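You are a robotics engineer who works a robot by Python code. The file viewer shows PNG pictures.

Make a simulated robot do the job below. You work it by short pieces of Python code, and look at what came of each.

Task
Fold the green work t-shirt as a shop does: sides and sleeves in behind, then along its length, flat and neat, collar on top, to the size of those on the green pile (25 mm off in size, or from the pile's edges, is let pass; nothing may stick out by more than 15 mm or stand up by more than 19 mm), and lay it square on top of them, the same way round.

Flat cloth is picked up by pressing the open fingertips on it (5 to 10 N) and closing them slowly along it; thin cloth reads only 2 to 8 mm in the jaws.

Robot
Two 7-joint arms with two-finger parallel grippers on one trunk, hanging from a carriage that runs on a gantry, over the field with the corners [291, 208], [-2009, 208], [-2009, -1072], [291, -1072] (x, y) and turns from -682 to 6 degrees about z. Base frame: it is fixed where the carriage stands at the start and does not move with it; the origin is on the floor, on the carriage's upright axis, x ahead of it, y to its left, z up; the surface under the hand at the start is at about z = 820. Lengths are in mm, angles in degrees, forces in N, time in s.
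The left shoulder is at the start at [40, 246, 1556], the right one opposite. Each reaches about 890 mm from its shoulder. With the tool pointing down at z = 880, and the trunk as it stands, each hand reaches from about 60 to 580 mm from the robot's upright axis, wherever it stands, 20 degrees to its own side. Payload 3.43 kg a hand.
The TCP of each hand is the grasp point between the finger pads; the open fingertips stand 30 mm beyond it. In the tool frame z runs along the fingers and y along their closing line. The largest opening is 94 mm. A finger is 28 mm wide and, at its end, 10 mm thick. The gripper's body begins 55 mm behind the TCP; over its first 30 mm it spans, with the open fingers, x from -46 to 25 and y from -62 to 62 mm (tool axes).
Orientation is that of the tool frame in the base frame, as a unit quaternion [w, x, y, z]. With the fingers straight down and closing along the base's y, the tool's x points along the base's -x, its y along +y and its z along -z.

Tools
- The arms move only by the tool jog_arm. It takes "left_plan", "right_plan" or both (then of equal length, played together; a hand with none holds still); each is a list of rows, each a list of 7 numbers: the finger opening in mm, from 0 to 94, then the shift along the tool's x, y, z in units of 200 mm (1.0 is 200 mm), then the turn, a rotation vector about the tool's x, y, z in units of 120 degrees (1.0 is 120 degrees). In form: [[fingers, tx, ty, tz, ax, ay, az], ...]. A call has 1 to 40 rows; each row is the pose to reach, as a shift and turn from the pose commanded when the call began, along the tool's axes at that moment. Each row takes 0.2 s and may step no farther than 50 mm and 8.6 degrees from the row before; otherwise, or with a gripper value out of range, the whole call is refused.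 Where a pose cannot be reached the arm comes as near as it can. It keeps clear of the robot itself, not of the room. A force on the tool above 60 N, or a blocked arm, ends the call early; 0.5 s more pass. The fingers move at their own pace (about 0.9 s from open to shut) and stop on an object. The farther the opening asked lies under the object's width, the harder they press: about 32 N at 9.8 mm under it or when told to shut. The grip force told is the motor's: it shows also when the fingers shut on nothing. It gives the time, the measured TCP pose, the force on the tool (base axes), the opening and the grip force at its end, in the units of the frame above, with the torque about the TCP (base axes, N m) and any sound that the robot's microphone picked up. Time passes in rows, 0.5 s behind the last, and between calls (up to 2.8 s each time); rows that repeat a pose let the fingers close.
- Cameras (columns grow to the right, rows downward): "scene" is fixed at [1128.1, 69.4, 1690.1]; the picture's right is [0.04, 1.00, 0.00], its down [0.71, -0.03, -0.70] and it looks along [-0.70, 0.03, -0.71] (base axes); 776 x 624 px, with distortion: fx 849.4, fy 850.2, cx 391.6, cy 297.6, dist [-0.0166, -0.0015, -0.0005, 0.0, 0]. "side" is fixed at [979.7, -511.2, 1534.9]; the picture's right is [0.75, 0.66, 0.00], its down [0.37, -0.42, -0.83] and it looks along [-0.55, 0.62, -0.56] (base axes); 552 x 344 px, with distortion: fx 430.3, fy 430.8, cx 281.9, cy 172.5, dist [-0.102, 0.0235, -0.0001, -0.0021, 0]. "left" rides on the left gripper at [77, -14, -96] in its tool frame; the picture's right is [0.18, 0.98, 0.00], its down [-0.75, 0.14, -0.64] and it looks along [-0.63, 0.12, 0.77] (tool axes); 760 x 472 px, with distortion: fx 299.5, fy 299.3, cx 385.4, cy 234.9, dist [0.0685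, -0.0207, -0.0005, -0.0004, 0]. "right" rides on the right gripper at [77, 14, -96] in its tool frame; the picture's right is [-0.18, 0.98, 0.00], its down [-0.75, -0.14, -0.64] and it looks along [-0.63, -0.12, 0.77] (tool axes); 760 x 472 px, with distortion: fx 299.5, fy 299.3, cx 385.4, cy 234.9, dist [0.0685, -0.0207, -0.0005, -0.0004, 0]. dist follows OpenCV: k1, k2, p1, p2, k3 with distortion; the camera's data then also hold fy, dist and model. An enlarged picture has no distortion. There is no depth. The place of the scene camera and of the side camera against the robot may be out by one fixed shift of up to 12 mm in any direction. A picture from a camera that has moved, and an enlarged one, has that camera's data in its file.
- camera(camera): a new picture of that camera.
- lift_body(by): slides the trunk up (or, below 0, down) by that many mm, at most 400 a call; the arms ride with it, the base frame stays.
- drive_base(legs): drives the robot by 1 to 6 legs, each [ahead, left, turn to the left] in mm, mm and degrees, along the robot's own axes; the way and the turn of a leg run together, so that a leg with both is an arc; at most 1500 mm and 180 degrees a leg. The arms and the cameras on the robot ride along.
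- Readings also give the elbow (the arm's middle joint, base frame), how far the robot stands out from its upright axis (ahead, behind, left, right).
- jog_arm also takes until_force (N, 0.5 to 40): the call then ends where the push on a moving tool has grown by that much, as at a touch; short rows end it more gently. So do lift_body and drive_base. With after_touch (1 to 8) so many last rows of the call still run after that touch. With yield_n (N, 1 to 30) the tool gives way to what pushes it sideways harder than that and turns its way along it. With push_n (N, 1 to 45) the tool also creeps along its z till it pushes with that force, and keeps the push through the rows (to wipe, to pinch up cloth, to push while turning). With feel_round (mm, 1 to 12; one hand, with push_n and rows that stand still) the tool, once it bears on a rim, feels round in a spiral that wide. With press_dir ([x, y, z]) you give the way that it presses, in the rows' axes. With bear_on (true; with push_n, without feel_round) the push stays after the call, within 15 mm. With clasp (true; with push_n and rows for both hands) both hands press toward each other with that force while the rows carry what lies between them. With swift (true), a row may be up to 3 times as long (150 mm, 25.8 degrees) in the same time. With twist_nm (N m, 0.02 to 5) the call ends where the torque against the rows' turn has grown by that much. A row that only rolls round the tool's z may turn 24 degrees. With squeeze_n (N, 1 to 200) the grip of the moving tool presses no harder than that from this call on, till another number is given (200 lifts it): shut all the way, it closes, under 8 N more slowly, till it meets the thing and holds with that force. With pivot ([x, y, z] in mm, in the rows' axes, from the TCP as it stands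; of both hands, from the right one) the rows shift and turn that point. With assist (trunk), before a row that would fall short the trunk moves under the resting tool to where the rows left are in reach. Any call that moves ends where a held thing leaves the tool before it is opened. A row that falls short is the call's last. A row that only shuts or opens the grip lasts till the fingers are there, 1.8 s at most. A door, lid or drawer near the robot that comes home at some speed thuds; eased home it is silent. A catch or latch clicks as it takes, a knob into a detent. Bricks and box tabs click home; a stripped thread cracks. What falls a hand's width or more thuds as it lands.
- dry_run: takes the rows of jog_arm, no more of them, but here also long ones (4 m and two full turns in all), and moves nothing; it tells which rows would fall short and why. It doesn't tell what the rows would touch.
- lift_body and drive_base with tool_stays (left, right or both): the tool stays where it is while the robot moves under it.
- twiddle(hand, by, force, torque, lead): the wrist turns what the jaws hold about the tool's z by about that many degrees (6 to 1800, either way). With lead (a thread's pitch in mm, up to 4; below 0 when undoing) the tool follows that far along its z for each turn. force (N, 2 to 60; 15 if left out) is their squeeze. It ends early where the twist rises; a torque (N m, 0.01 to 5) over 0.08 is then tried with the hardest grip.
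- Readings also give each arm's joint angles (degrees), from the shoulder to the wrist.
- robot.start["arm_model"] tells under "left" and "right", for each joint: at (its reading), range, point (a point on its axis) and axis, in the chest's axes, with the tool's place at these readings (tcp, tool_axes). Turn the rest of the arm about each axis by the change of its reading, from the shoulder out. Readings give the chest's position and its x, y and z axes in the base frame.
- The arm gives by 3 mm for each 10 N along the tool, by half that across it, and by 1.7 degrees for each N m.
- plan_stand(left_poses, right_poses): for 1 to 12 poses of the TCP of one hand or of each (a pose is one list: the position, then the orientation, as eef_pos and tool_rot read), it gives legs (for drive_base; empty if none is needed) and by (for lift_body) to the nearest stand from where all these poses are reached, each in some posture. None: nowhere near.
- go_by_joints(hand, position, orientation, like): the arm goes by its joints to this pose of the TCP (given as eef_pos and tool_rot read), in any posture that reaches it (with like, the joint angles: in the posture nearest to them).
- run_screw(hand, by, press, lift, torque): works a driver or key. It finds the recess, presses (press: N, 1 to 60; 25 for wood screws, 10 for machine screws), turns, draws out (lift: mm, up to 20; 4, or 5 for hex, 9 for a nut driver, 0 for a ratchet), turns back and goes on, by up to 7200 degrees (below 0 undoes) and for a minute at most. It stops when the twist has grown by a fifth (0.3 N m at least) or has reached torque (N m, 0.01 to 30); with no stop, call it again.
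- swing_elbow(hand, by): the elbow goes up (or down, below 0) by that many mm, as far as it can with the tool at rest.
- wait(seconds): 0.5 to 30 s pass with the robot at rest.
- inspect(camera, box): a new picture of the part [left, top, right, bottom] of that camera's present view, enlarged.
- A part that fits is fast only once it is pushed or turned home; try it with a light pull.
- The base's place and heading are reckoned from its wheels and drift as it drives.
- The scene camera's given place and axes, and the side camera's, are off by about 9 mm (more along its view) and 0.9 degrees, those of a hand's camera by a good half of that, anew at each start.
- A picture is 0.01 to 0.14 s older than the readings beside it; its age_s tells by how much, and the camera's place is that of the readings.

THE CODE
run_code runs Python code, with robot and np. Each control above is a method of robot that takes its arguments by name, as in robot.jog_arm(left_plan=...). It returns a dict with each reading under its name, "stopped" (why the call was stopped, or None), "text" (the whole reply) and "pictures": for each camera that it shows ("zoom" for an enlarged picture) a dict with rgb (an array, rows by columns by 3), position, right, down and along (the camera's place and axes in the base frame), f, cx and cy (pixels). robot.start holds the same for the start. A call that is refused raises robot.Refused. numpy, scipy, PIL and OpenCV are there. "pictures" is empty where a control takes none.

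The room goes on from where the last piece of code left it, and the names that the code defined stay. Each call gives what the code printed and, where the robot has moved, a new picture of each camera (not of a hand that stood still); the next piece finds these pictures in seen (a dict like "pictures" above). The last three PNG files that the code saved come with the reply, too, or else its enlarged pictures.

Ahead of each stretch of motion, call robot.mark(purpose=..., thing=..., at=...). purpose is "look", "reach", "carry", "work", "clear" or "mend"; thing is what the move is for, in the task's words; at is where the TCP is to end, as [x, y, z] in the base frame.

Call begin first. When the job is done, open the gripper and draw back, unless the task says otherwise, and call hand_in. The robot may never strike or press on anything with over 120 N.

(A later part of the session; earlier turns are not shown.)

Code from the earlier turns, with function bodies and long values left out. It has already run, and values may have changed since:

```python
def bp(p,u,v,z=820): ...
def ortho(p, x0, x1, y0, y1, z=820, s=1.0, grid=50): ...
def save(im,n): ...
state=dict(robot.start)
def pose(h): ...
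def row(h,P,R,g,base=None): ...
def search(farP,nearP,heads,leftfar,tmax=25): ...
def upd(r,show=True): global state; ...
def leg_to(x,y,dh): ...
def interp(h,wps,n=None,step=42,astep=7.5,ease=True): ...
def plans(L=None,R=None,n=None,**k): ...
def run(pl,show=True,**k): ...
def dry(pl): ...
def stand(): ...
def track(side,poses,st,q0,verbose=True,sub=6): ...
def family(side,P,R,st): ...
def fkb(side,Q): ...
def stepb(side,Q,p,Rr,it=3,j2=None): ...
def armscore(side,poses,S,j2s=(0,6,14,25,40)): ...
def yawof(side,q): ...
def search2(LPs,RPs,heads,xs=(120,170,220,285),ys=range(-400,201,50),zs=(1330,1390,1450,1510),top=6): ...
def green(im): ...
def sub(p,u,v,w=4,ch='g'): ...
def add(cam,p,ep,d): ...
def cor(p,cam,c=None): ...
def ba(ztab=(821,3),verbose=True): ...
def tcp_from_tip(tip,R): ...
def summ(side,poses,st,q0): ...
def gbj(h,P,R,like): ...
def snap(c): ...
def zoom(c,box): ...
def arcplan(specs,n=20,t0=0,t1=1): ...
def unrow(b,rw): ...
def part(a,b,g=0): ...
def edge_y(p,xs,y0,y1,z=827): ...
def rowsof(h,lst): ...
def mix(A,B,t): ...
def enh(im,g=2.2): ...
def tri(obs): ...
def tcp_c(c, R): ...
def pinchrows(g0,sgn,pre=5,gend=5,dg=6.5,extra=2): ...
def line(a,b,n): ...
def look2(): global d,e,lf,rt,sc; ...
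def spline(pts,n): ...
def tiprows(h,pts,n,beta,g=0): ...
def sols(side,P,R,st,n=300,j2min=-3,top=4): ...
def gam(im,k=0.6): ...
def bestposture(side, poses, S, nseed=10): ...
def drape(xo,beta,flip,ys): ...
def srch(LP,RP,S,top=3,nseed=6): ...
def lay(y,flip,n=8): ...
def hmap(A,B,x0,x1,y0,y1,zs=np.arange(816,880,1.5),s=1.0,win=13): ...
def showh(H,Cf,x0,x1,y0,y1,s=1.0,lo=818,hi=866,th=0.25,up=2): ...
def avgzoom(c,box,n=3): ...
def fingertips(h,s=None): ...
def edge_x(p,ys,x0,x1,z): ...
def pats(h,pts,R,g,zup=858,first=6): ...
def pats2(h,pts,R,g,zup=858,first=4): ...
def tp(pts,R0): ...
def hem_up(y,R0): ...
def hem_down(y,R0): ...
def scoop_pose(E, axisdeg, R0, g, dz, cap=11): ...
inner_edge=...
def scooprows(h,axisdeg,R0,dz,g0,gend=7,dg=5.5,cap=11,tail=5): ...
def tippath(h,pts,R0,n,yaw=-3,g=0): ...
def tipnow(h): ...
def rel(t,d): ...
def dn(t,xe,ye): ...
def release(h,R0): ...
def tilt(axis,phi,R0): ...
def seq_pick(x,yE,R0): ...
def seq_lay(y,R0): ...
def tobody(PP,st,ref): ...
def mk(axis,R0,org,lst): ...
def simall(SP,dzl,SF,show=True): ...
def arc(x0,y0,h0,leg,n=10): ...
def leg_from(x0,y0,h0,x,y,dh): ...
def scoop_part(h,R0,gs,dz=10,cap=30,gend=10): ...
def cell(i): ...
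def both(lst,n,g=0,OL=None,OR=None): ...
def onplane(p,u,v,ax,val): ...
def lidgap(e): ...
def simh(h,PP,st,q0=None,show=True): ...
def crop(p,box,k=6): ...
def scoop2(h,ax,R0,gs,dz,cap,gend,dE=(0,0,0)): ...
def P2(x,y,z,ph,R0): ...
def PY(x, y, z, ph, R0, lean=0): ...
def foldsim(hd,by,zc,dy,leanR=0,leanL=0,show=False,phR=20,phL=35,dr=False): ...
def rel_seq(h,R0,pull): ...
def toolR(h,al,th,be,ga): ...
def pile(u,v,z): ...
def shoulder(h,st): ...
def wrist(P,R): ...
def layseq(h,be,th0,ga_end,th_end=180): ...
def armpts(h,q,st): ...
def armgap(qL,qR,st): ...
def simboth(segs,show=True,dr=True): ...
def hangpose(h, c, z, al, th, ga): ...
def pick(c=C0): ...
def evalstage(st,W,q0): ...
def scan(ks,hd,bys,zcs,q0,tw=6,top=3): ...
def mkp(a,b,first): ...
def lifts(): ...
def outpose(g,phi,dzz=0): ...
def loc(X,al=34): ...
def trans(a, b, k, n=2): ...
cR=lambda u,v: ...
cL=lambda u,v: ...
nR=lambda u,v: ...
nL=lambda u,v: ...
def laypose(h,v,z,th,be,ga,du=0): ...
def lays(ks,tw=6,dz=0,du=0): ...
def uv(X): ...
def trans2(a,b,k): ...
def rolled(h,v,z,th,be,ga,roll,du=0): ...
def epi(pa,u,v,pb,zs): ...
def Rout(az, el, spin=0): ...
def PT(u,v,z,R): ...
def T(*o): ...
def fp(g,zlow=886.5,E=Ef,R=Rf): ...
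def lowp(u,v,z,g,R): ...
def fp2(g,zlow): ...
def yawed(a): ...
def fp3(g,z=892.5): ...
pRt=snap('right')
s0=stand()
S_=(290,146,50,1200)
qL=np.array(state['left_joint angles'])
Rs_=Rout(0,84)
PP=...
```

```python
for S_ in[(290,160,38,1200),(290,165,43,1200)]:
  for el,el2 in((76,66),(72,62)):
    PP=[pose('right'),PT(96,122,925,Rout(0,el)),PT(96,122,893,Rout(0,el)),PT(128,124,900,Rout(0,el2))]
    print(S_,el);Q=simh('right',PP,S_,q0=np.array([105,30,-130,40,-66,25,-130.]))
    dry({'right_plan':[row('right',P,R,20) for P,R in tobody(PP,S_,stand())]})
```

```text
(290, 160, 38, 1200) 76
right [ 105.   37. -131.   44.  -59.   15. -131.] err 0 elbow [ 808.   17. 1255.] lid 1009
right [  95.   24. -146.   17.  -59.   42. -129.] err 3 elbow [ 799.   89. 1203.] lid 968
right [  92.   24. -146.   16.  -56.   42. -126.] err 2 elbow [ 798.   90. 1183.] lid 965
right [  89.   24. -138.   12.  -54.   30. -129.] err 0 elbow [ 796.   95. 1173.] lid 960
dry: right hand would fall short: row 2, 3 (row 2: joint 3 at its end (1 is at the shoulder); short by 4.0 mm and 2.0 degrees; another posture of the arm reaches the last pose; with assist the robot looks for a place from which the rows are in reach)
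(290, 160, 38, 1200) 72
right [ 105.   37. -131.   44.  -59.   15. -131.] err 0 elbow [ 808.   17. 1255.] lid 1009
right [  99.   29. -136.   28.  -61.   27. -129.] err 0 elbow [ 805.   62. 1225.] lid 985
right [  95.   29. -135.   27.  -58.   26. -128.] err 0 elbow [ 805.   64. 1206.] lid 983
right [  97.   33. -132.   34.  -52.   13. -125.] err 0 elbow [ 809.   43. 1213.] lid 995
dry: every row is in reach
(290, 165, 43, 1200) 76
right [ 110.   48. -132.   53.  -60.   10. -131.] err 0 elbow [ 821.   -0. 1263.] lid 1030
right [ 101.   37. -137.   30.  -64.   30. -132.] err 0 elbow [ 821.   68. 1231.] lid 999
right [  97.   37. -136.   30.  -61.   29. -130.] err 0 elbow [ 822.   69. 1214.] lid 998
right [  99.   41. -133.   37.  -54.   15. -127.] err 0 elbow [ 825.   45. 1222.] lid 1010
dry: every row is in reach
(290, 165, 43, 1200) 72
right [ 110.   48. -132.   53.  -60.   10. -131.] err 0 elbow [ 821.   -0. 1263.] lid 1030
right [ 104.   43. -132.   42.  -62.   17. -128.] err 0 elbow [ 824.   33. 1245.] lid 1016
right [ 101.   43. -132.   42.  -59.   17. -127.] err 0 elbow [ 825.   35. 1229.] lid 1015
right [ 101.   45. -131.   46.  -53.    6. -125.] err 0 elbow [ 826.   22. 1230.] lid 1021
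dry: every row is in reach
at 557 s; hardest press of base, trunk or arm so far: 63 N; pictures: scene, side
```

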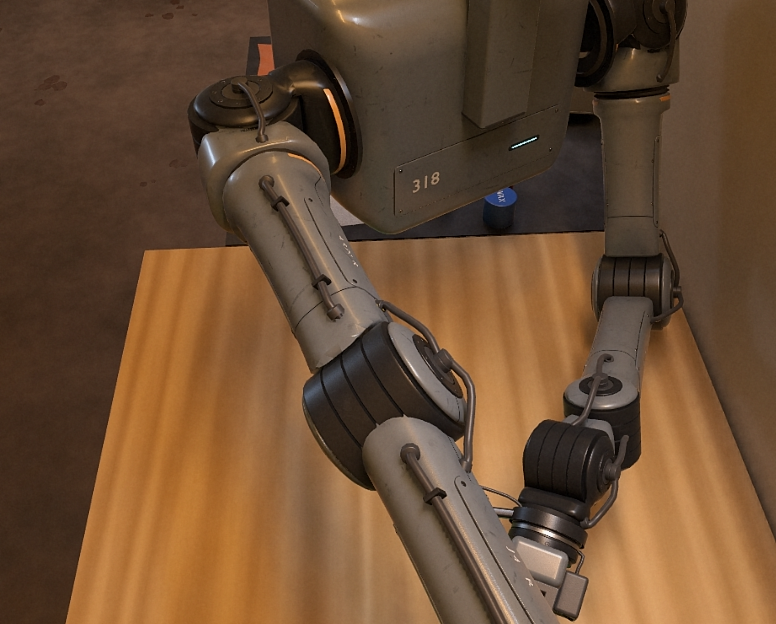

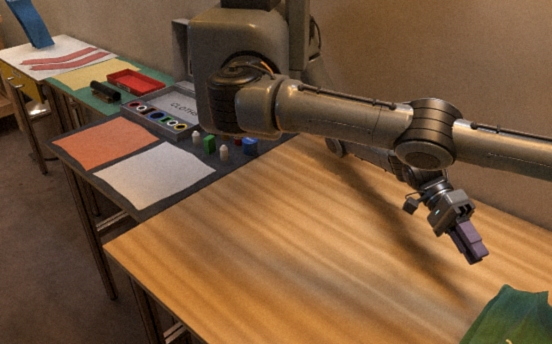

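```python
robot.mark(purpose='reach',thing='green work t-shirt: far shoulder',at=state['right_eef_pos'])
r=upd(robot.drive_base(legs=[leg_to(290,156,46-state['robot x, y, heading'][2])],tool_stays='right'));print(uv(tipnow('right')),state['left_elbow'],state['right_elbow'])
print([l for l in r['text'].split('\n') if 'lean' in l or 'short' in l])
pRv=snap('right');save(gam(ortho(pRv,1080,1260,40,230,z=895,s=4,grid=25)),'c.png')
H,Cf=hmap(pRt,pRv,1080,1240,20,210,zs=np.arange(860,940,1.5),s=1.5,win=11);save(showh(H,Cf,1080,1240,20,210,s=1.5,lo=870,hi=925,up=3),'h.png')
```

```text
t 557.0 stopped None base [292.6, 161.8, 28.7] chest [290.9, 163.0, 1201.0]
left [862.8, 173.6, 949.0] [0.3, -0.436, 0.696, -0.485] F [-0.9, -1.5, 0.9] open 15.1 grip 0.0 q [27.5, -9.3, -49.5, 87.1, -14.6, -39.7, 111.7]
right [1163.8, 153.0, 972.5] [0.135, 0.681, 0.706, 0.138] F [-0.2, -2.5, -1.0] open 36.2 grip 0.0 q [93.7, 11.9, -147.5, 12.7, -52.6, 40.6, -128.8]
[ 95. 127. 945.] [395.0, 412.0, 917.0] [765.0, 82.0, 1197.0]
['cut short: leg 1']
at 557 s; hardest press of base, trunk or arm so far: 63 N; pictures: scene, side, c.png, h.png
```

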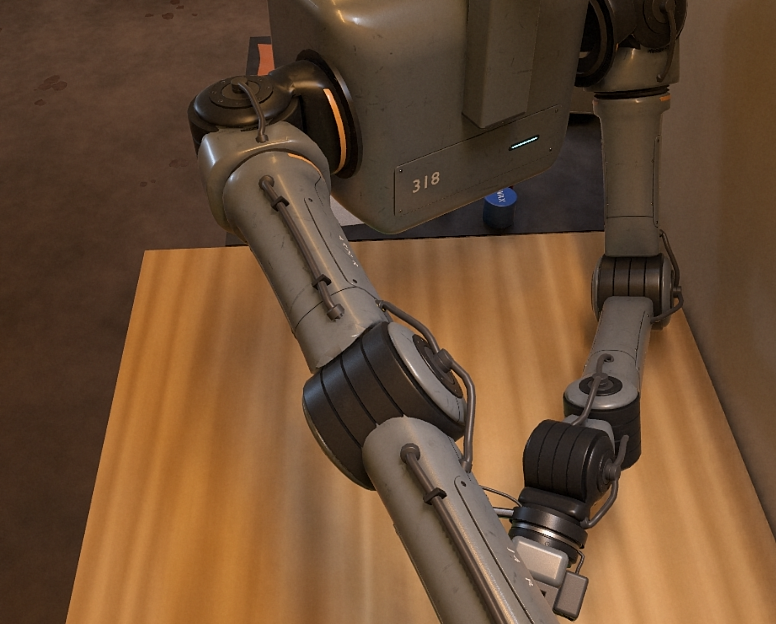

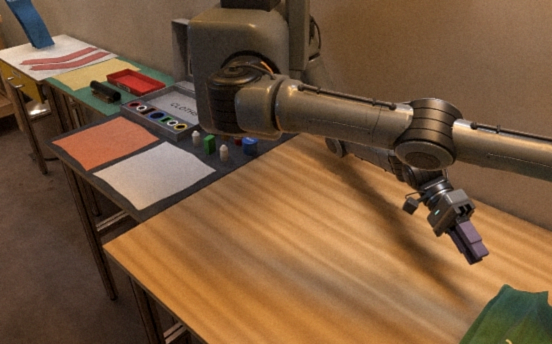

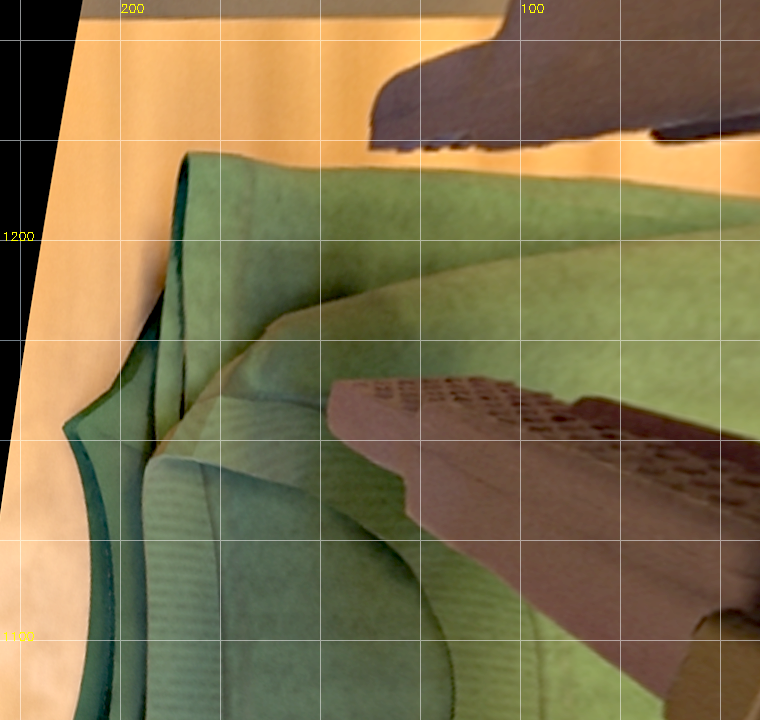

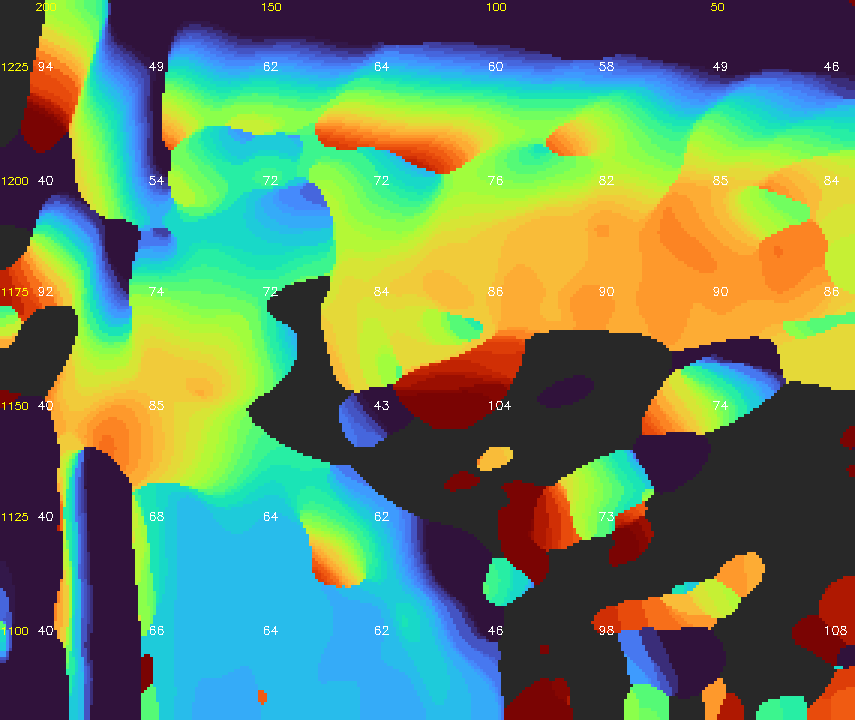

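```python
print([l for l in r['text'].split('\n') if not l.startswith(('left_','right_'))]);print(leg_to(290,156,46-28.7),leg_to(284,156,46-28.7))
```

```text
['time: 557.0', 'trunk travel left (down, up): [-354.0, 427.0]', 'robot x, y, heading: [292.6, 161.8, 28.7]', 'stands out: [800.0, 90.0, 310.0, 470.0]', 'chest position: [290.9, 163.0, 1201.0]', 'chest axes: [[0.8763, 0.4817, 0.0], [-0.4817, 0.8763, 0.0], [0.0, 0.0, 1.0]]', 'hardest press of base, trunk or arm so far: 63 N', 'stops so far: 5', 'cut short: leg 1']
[-5.6068876137404375, -3.0448564778800415, 17.3] [-10.394720589101231, 0.6091021335862372, 17.3]
at 557 s; hardest press of base, trunk or arm so far: 63 N; pictures: none, as the robot has not moved
```

```python
pl=plans(R=[(*PT(90,122,950,Rout(0,58)),36)],n=3);assert dry(pl)
robot.mark(purpose='reach',thing='green work t-shirt: far shoulder',at=[float(v) for v in PT(90,122,950,Rout(0,58))[0]])
r=run(pl,False);print(state['right_joint angles'])
r=upd(robot.drive_base(legs=[leg_to(288,156,46-state['robot x, y, heading'][2])],tool_stays='right'));print(uv(tipnow('right')),state['left_elbow'],state['right_elbow'])
print([l for l in r['text'].split('\n') if 'lean' in l or 'short' in l])
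```

```text
dry: every row is in reach
["right joints allow a turn about the tool's z of: [360.0, -60.0]", 'hardest press of base, trunk or arm so far: 63 N', 'stops so far: 5']
[101.5, 27.7, -123.4, 45.6, -56.7, 0.7, -124.3]
t 561.5 stopped None base [285.0, 157.2, 46.6] chest [286.5, 157.5, 1201.2]
left [828.3, 340.7, 948.9] [0.37, -0.538, 0.621, -0.434] F [-1.6, -1.6, 0.3] open 15.1 grip 0.0 q [27.5, -9.3, -49.5, 87.1, -14.6, -39.6, 111.7]
right [1154.5, 154.3, 975.5] [0.202, 0.701, 0.658, 0.189] F [2.5, -0.7, -1.1] open 36.2 grip 0.0 q [111.5, 59.9, -125.4, 68.9, -61.3, -11.5, -122.0]
[ 90. 127. 950.] [310.0, 426.0, 918.0] [823.0, -42.0, 1255.0]
[]
at 561 s; hardest press of base, trunk or arm so far: 63 N; pictures: scene, right, left, side
```

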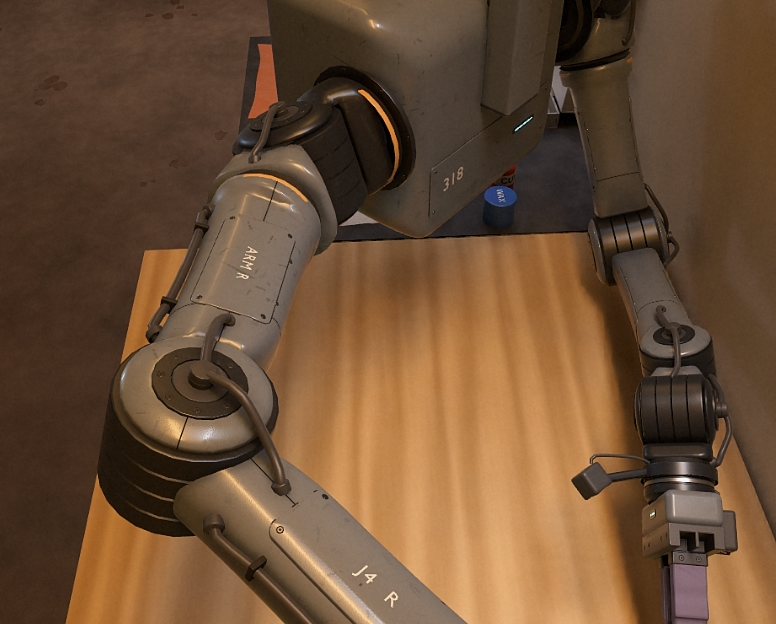

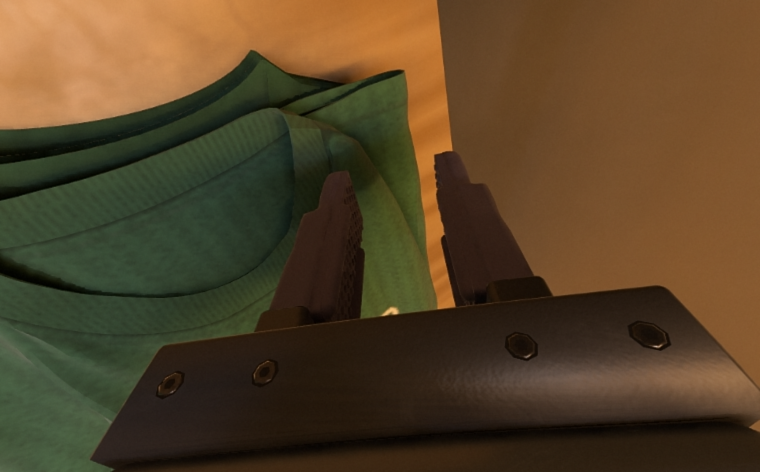

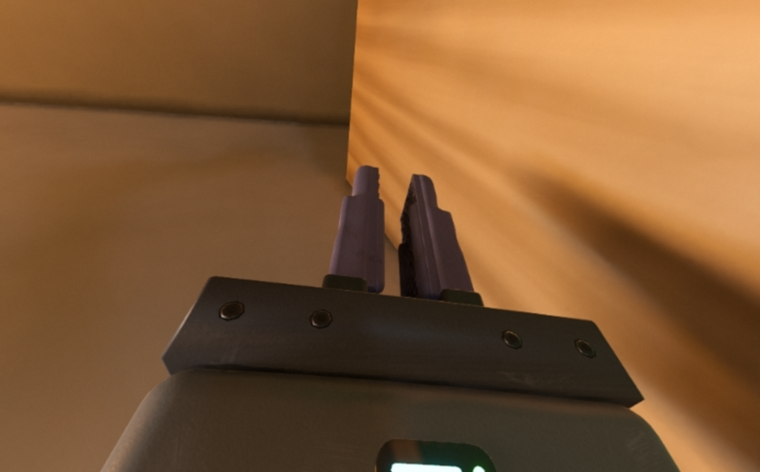

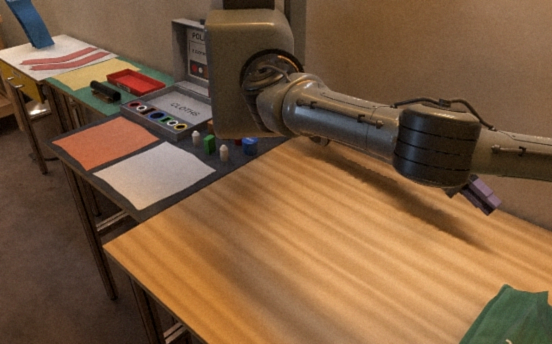

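```python
pRw=snap('right');save(gam(ortho(pRw,1080,1260,40,230,z=895,s=4,grid=25)),'c.png')
print('hem corner',uv(bp(pRw,404,71,893)),'before',uv(bp(pRv,428,77,893)))
Rs_=Rout(8,78);ys=Rs_[:,1]*np.sign(Rs_[2,1]);Es=pile(87,116,893)
def fp4(g): return tcp_from_tip(Es+ys*g/2,Rs_),Rs_
wps=[(fp4(38)[0]+[0,0,28],Rs_,38),(*fp4(38),38)]
pl=plans(R=wps,n=7)
if dry(pl):
    robot.mark(purpose='reach',thing='green work t-shirt: far shoulder',at=[float(v) for v in wps[-1][0]])
    r=run(pl);print([uv(e) for e in inner_edge('right',4)])
    save(gam(zoom('right',[270,70,530,250])['rgb']),'a.png')
```

```text
hem corner [140. 159. 893.] before [140. 160. 893.]
dry: every row is in reach
t 563.6 stopped None base [285.0, 157.2, 46.6] chest [286.5, 157.7, 1202.0]
left [828.4, 340.9, 948.9] [0.371, -0.537, 0.621, -0.434] F [-2.5, -1.2, 1.3] open 15.1 grip 0.0 q [27.5, -9.3, -49.5, 87.0, -14.5, -39.6, 111.7]
right [1178.8, 143.7, 926.7] [0.071, 0.679, 0.727, 0.078] F [0.8, -1.5, -0.5] open 39.1 grip 0.0 q [92.4, 36.4, -138.4, 15.8, -62.2, 39.2, -143.6]
["right joints allow a turn about the tool's z of: [310.0, -30.0]", 'hardest press of base, trunk or arm so far: 63 N', 'stops so far: 5']
[array([ 86., 116., 893.]), array([124., 121., 901.])]
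at 564 s; hardest press of base, trunk or arm so far: 63 N; pictures: scene, right, side, c.png, a.png
```

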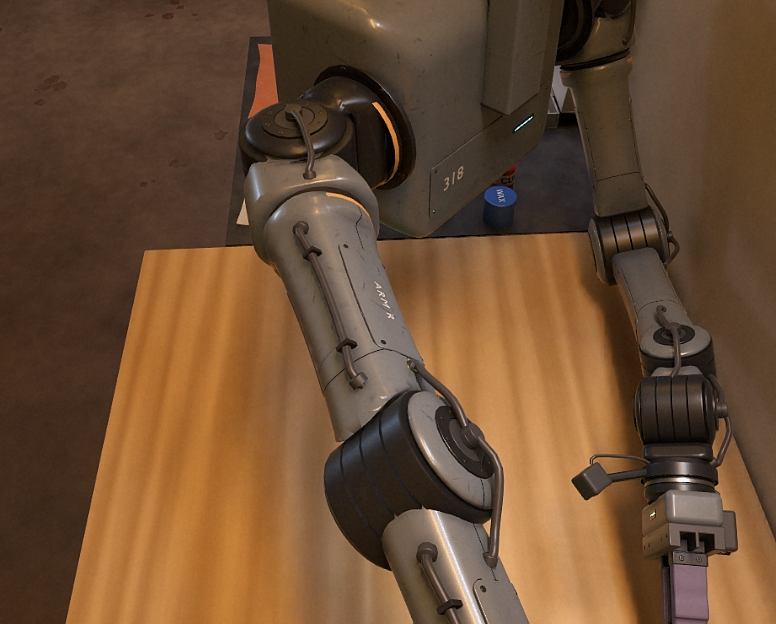

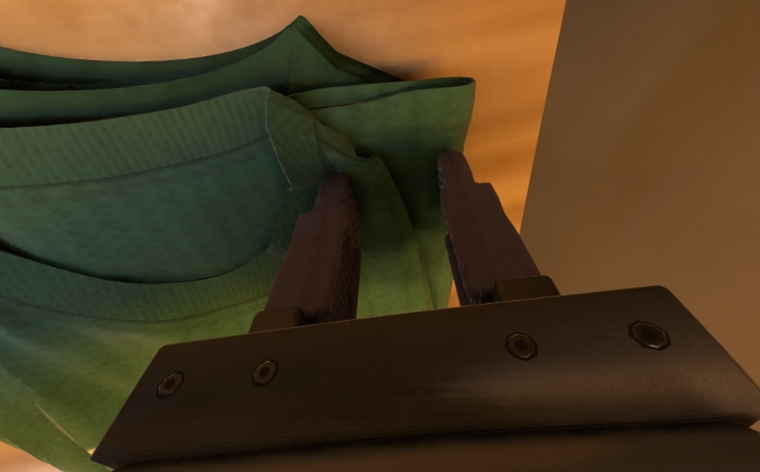

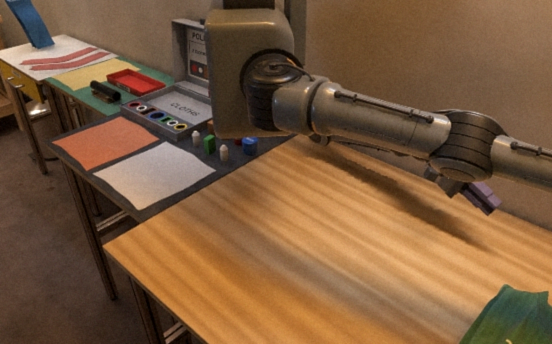

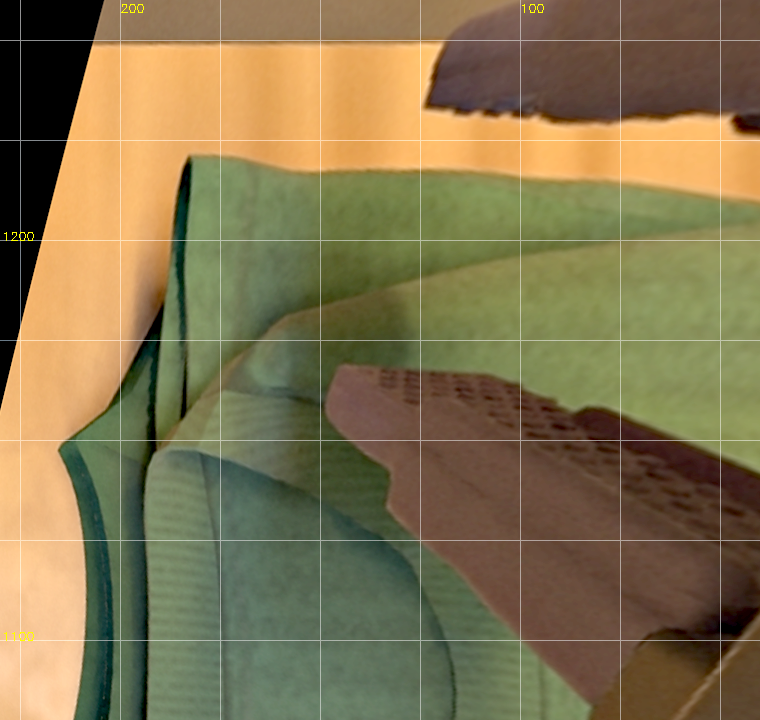

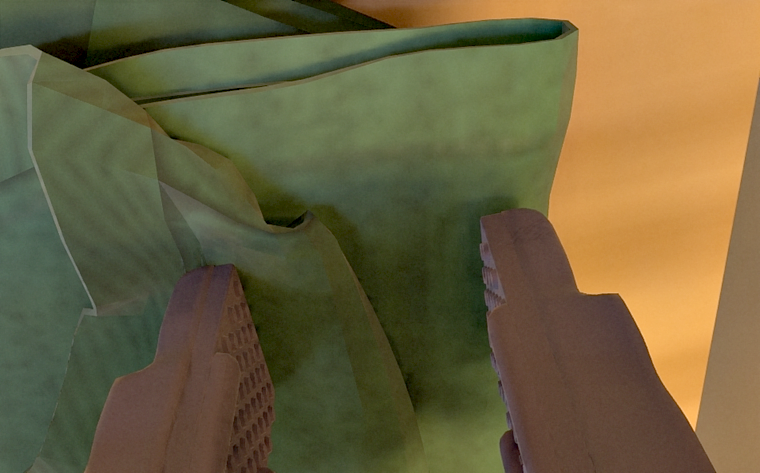

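```python
Es=pile(86.5,116,891)
gs=[34,29,24,19,14,9,4,0,0];prev=state['right_opening'];rows=[]
for k,g in enumerate(gs):
    ge=max(0.75*max(g,prev-9)+0.25*prev,4);rows.append(row('right',*fp4(ge),g));prev=max(g,prev-9)
robot.mark(purpose='mend',thing='green work t-shirt: pinch the far shoulder',at=[float(v) for v in fp4(4)[0]])
r=run(dict(right_plan=rows));print(uv(tipnow('right')))
save(gam(zoom('right',[270,70,530,250])['rgb']),'a.png')
if state['right_opening']>1.2:
    wps=[(*PT(92,118,912,Rout(8,75)),0)]
    pl=plans(R=wps,n=4);assert dry(pl);r=run(pl)
    save(gam(zoom('right',[270,70,530,250])['rgb']),'b.png')
```

```text
t 566.3 stopped None base [285.0, 157.2, 46.6] chest [286.7, 157.7, 1200.8]
left [828.6, 340.9, 949.1] [0.371, -0.537, 0.621, -0.434] F [-1.9, -1.0, 1.7] open 15.1 grip 0.0 q [27.5, -9.3, -49.5, 87.1, -14.6, -39.7, 111.8]
right [1163.0, 142.8, 920.4] [0.072, 0.676, 0.729, 0.074] F [1.2, -1.2, 1.0] open 3.2 grip 31.9 q [96.1, 44.5, -123.8, 30.1, -67.2, 21.1, -146.2]
["right joints allow a turn about the tool's z of: [330.0, -40.0]", 'hardest press of base, trunk or arm so far: 63 N', 'stops so far: 5']
[ 89. 117. 891.]
dry: every row is in reach
t 567.5 stopped None base [285.0, 157.2, 46.6] chest [286.5, 157.8, 1200.8]
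left [828.4, 341.1, 949.0] [0.371, -0.537, 0.621, -0.434] F [-1.0, -1.5, 0.8] open 15.1 grip 0.2 q [27.5, -9.3, -49.5, 87.1, -14.6, -39.7, 111.8]
right [1163.7, 143.1, 941.0] [0.089, 0.678, 0.724, 0.097] F [0.9, -2.3, -0.9] open 3.1 grip 32.3 q [100.3, 49.9, -120.6, 39.9, -67.2, 13.1, -143.4]
["right joints allow a turn about the tool's z of: [350.0, -40.0]", 'hardest press of base, trunk or arm so far: 63 N', 'stops so far: 5']
at 568 s; hardest press of base, trunk or arm so far: 63 N; pictures: scene, right, side, a.png, b.png
```

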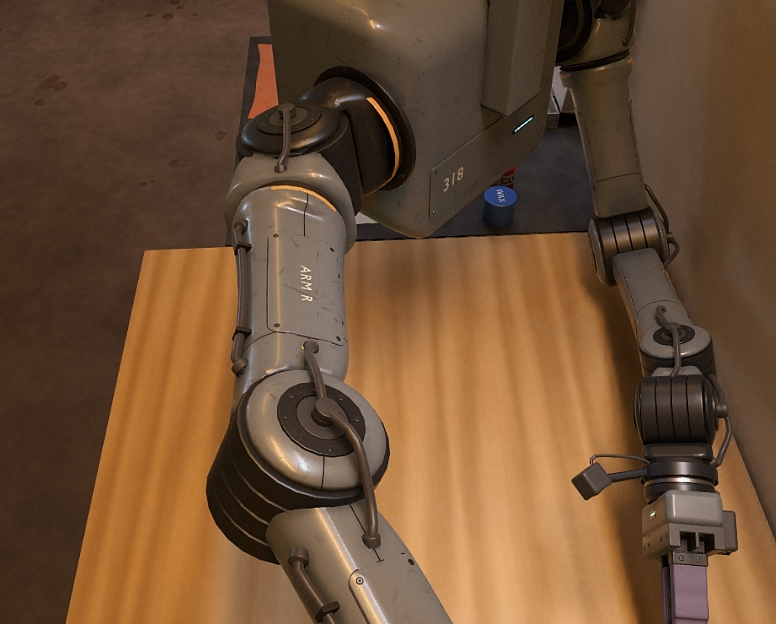

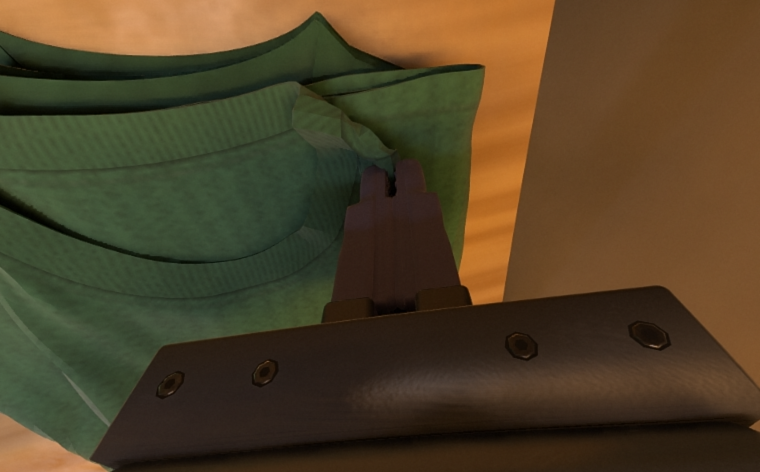

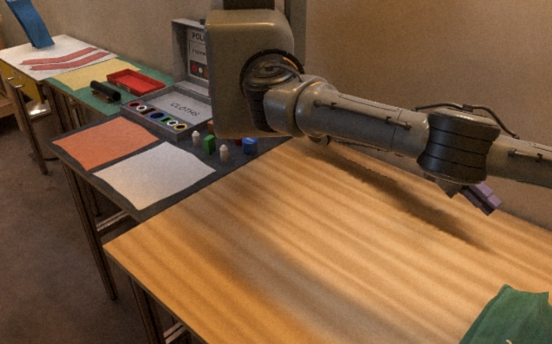

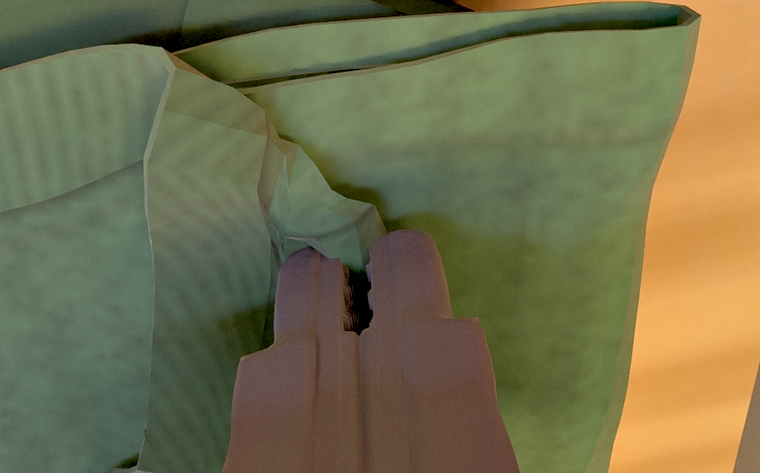

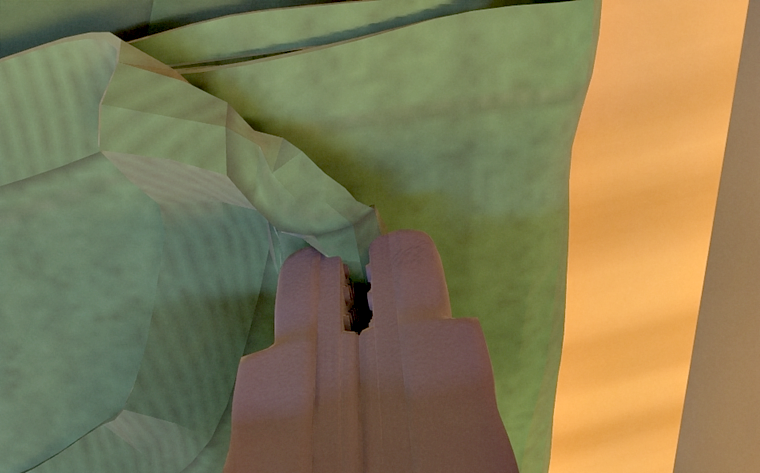

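```python
wps=[(*PT(112,120,916,Rout(6,70)),0),(*PT(127,122,908,Rout(4,67)),0),(*PT(128,122,900,Rout(4,67)),0)]
pl=plans(R=wps,n=8);assert dry(pl)
robot.mark(purpose='mend',thing='green work t-shirt: draw the far shoulder out',at=[float(v) for v in wps[-1][0]])
r=run(pl);print(uv(tipnow('right')))
pRx=snap('right');save(gam(zoom('right',[100,40,500,320])['rgb']),'a.png');save(gam(ortho(pRx,960,1260,40,230,z=895,s=3,grid=25)),'c.png');save(gam(avgzoom('side',[450,270,552,344])['rgb']),'b.png')
```

```text
dry: every row is in reach
t 571.9 stopped None base [285.0, 157.2, 46.6] chest [286.4, 157.6, 1200.8]
left [828.2, 340.9, 948.9] [0.371, -0.537, 0.621, -0.434] F [-1.8, -1.6, 0.8] open 15.1 grip 0.1 q [27.5, -9.3, -49.5, 87.1, -14.6, -39.7, 111.8]
right [1196.2, 145.6, 927.6] [0.141, 0.692, 0.693, 0.142] F [0.6, -2.5, -0.2] open 2.9 grip 32.4 q [96.8, 48.9, -119.8, 37.7, -59.3, 7.6, -138.8]
["right joints allow a turn about the tool's z of: [360.0, -50.0]", 'hardest press of base, trunk or arm so far: 63 N', 'stops so far: 5']
[128. 122. 900.]
at 572 s; hardest press of base, trunk or arm so far: 63 N; pictures: scene, right, side, a.png, c.png, b.png
```

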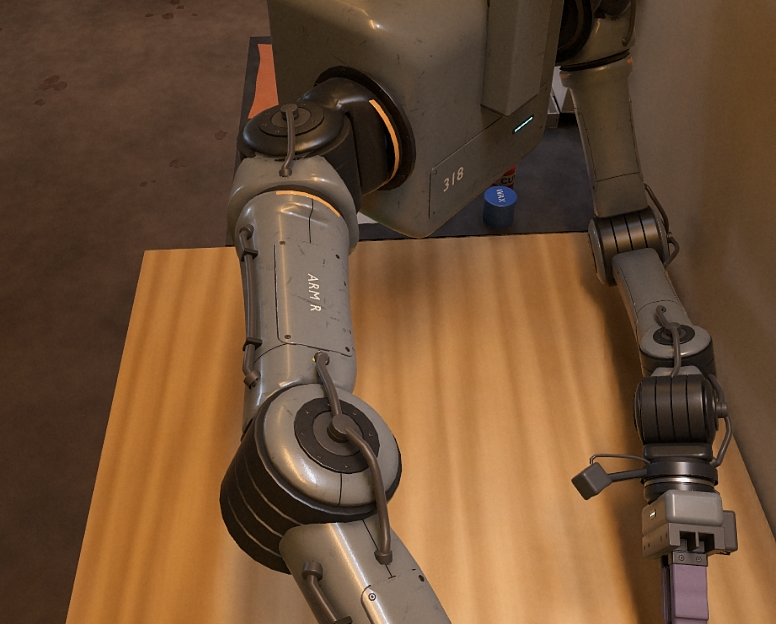

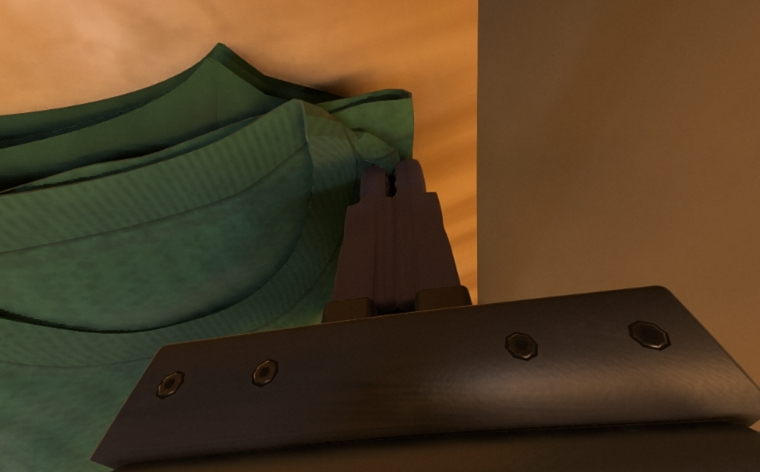

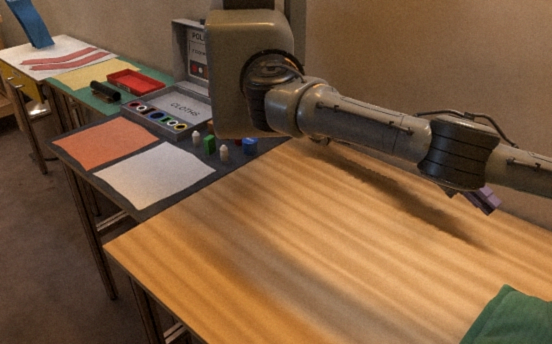

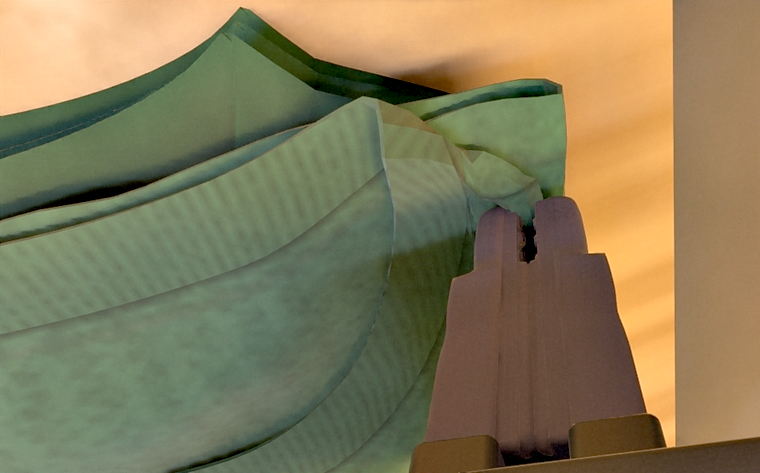

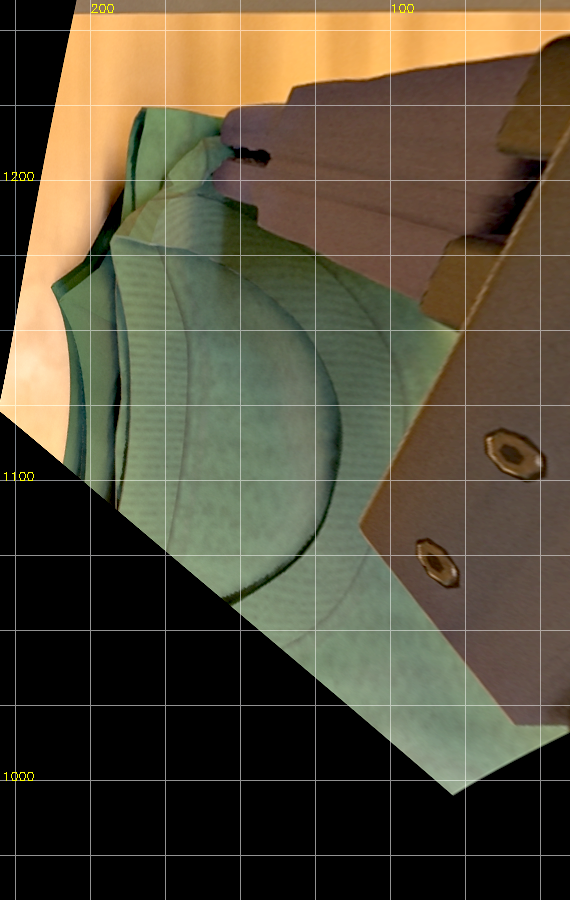

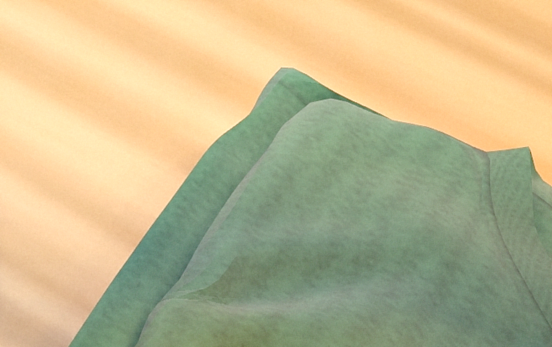

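```python
zS=avgzoom('side',[450,270,552,344]);print('near neck',uv(bp(zS,528,148,893)),'near shoulder',uv(bp(zS,330,100,895)),'hem corner',uv(bp(zS,283,68,890)))
R=pose('right')[1]
seq=[(*PT(128,122,900,R),15),(*PT(128,122,900,R),15),(*PT(127,122,907,R),15),(*PT(122,123,930,R),15),(*PT(105,126,965,Rout(3,68)),10),(*PT(78,130,1000,Rout(2,71)),5),(*PT(48,133,1030,Rout(1,74)),0),(*PT(20,135,1052,Rout(0,77)),0),(*PT(8,135,1060,Rout(0,78)),0)]
pl=dict(right_plan=rowsof('right',seq));assert dry(pl)
robot.mark(purpose='clear',thing='green work t-shirt',at=[float(v) for v in seq[-1][0]])
r=run(pl);print(uv(tipnow('right')))
pRy=snap('right');save(gam(zoom('right',[150,0,540,330])['rgb']),'a.png');save(gam(ortho(pRy,880,1280,-230,260,z=890,s=2,grid=25)),'c.png');print(uv(pRy['position']))
```

```text
near neck [-49. 172. 893.] near shoulder [-118.  136.  895.] hem corner [-140.  145.  890.]
dry: every row is in reach
t 574.8 stopped None base [285.0, 157.2, 46.6] chest [286.6, 157.8, 1200.4]
left [828.4, 341.0, 949.1] [0.371, -0.537, 0.621, -0.434] F [0.3, -1.1, 1.6] open 15.1 grip 0.1 q [27.6, -9.4, -49.4, 87.2, -14.6, -39.8, 111.8]
right [1083.7, 167.8, 1090.2] [0.075, 0.728, 0.678, 0.073] F [1.0, -0.7, -0.2] open 0.0 grip 25.0 q [128.2, 50.7, -132.9, 62.4, -83.5, 15.9, -124.3]
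["right joints allow a turn about the tool's z of: [290.0, -50.0]", 'hardest press of base, trunk or arm so far: 63 N', 'stops so far: 5']
[   9.  135. 1061.]
[  -7.  208. 1181.]
at 575 s; hardest press of base, trunk or arm so far: 63 N; pictures: scene, right, side, a.png, c.png
```

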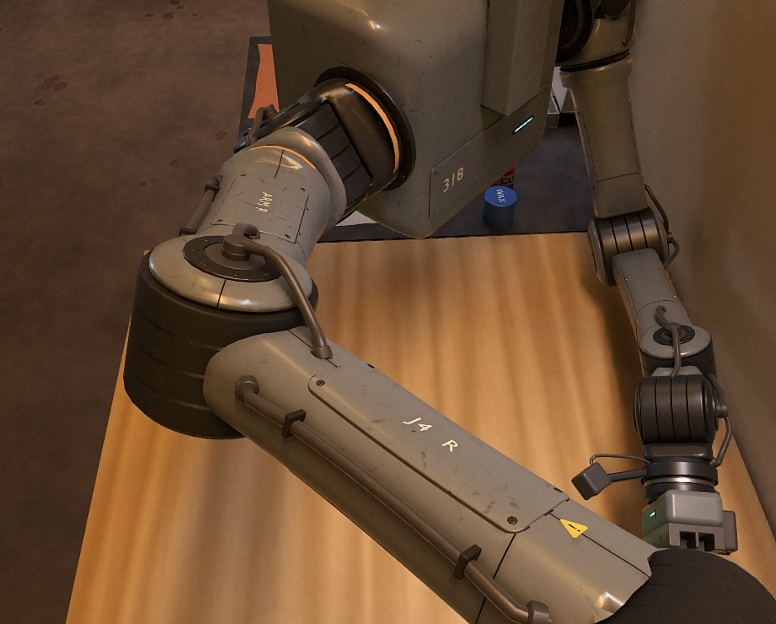

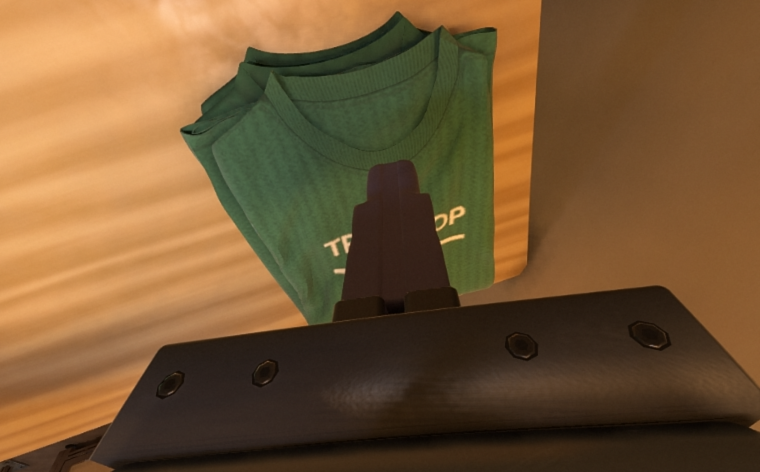

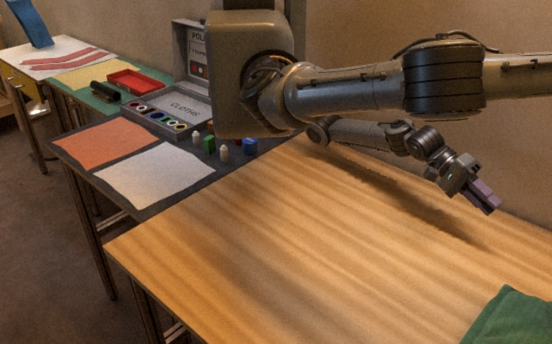

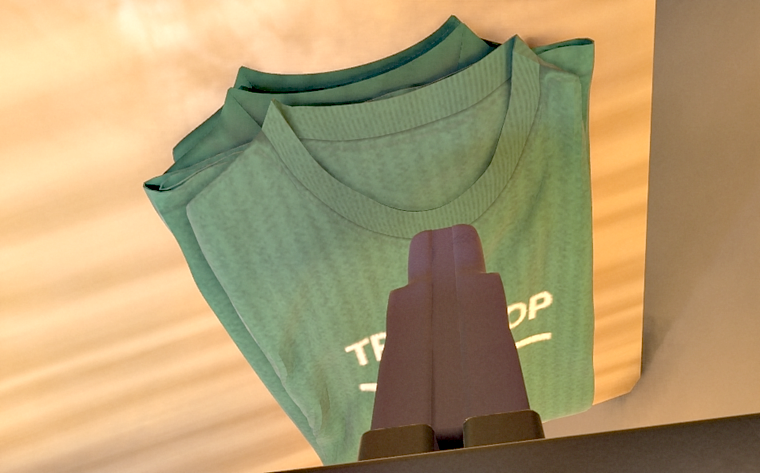

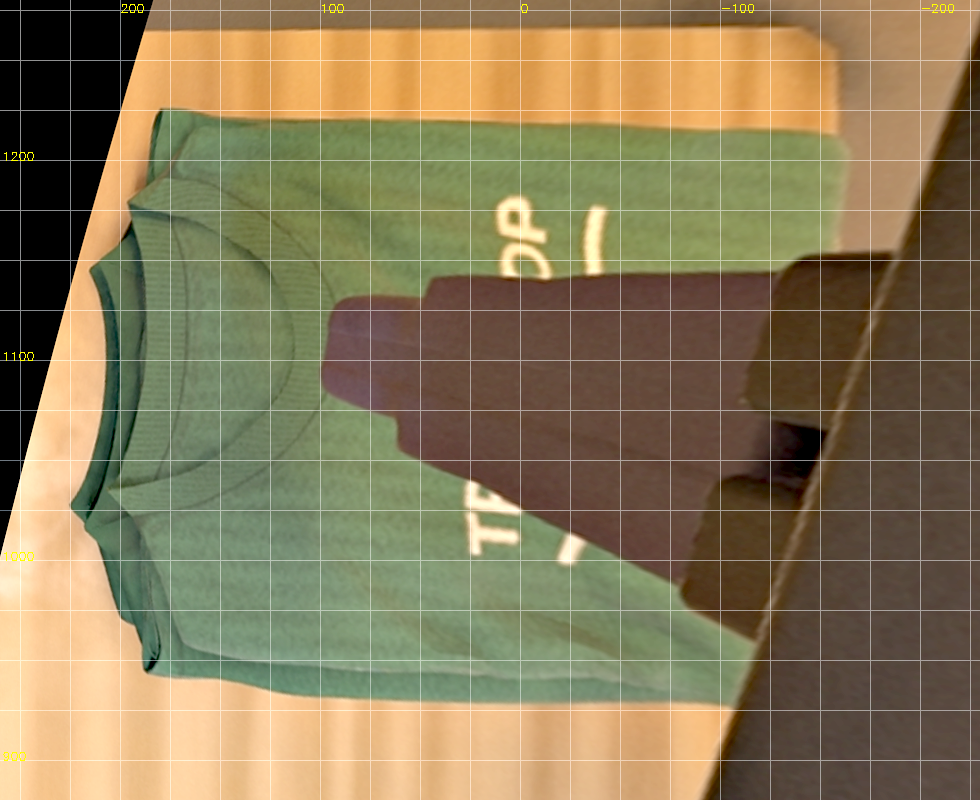

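```python
vA=avgzoom('right',[150,0,540,330],4)
wps=[(*PT(72,128,1040,Rout(0,74)),0)]
pl=plans(R=wps,n=4);assert dry(pl)
robot.mark(purpose='reach',thing='green work t-shirt: far side, to press it flat',at=[float(v) for v in wps[-1][0]])
r=run(pl,False)
vB=avgzoom('right',[90,0,490,330],4)
H,Cf=hmap(vA,vB,915,1235,-170,215,zs=np.arange(860,935,1.0),s=1.2,win=12);save(showh(H,Cf,915,1235,-170,215,s=1.2,lo=875,hi=920,th=0.3,up=3),'h.png');save(gam(vB['rgb']),'a.png')
```

```text
dry: every row is in reach
["right joints allow a turn about the tool's z of: [310.0, -40.0]", 'hardest press of base, trunk or arm so far: 63 N', 'stops so far: 5']
at 576 s; hardest press of base, trunk or arm so far: 63 N; pictures: scene, right, side, h.png, a.png
```

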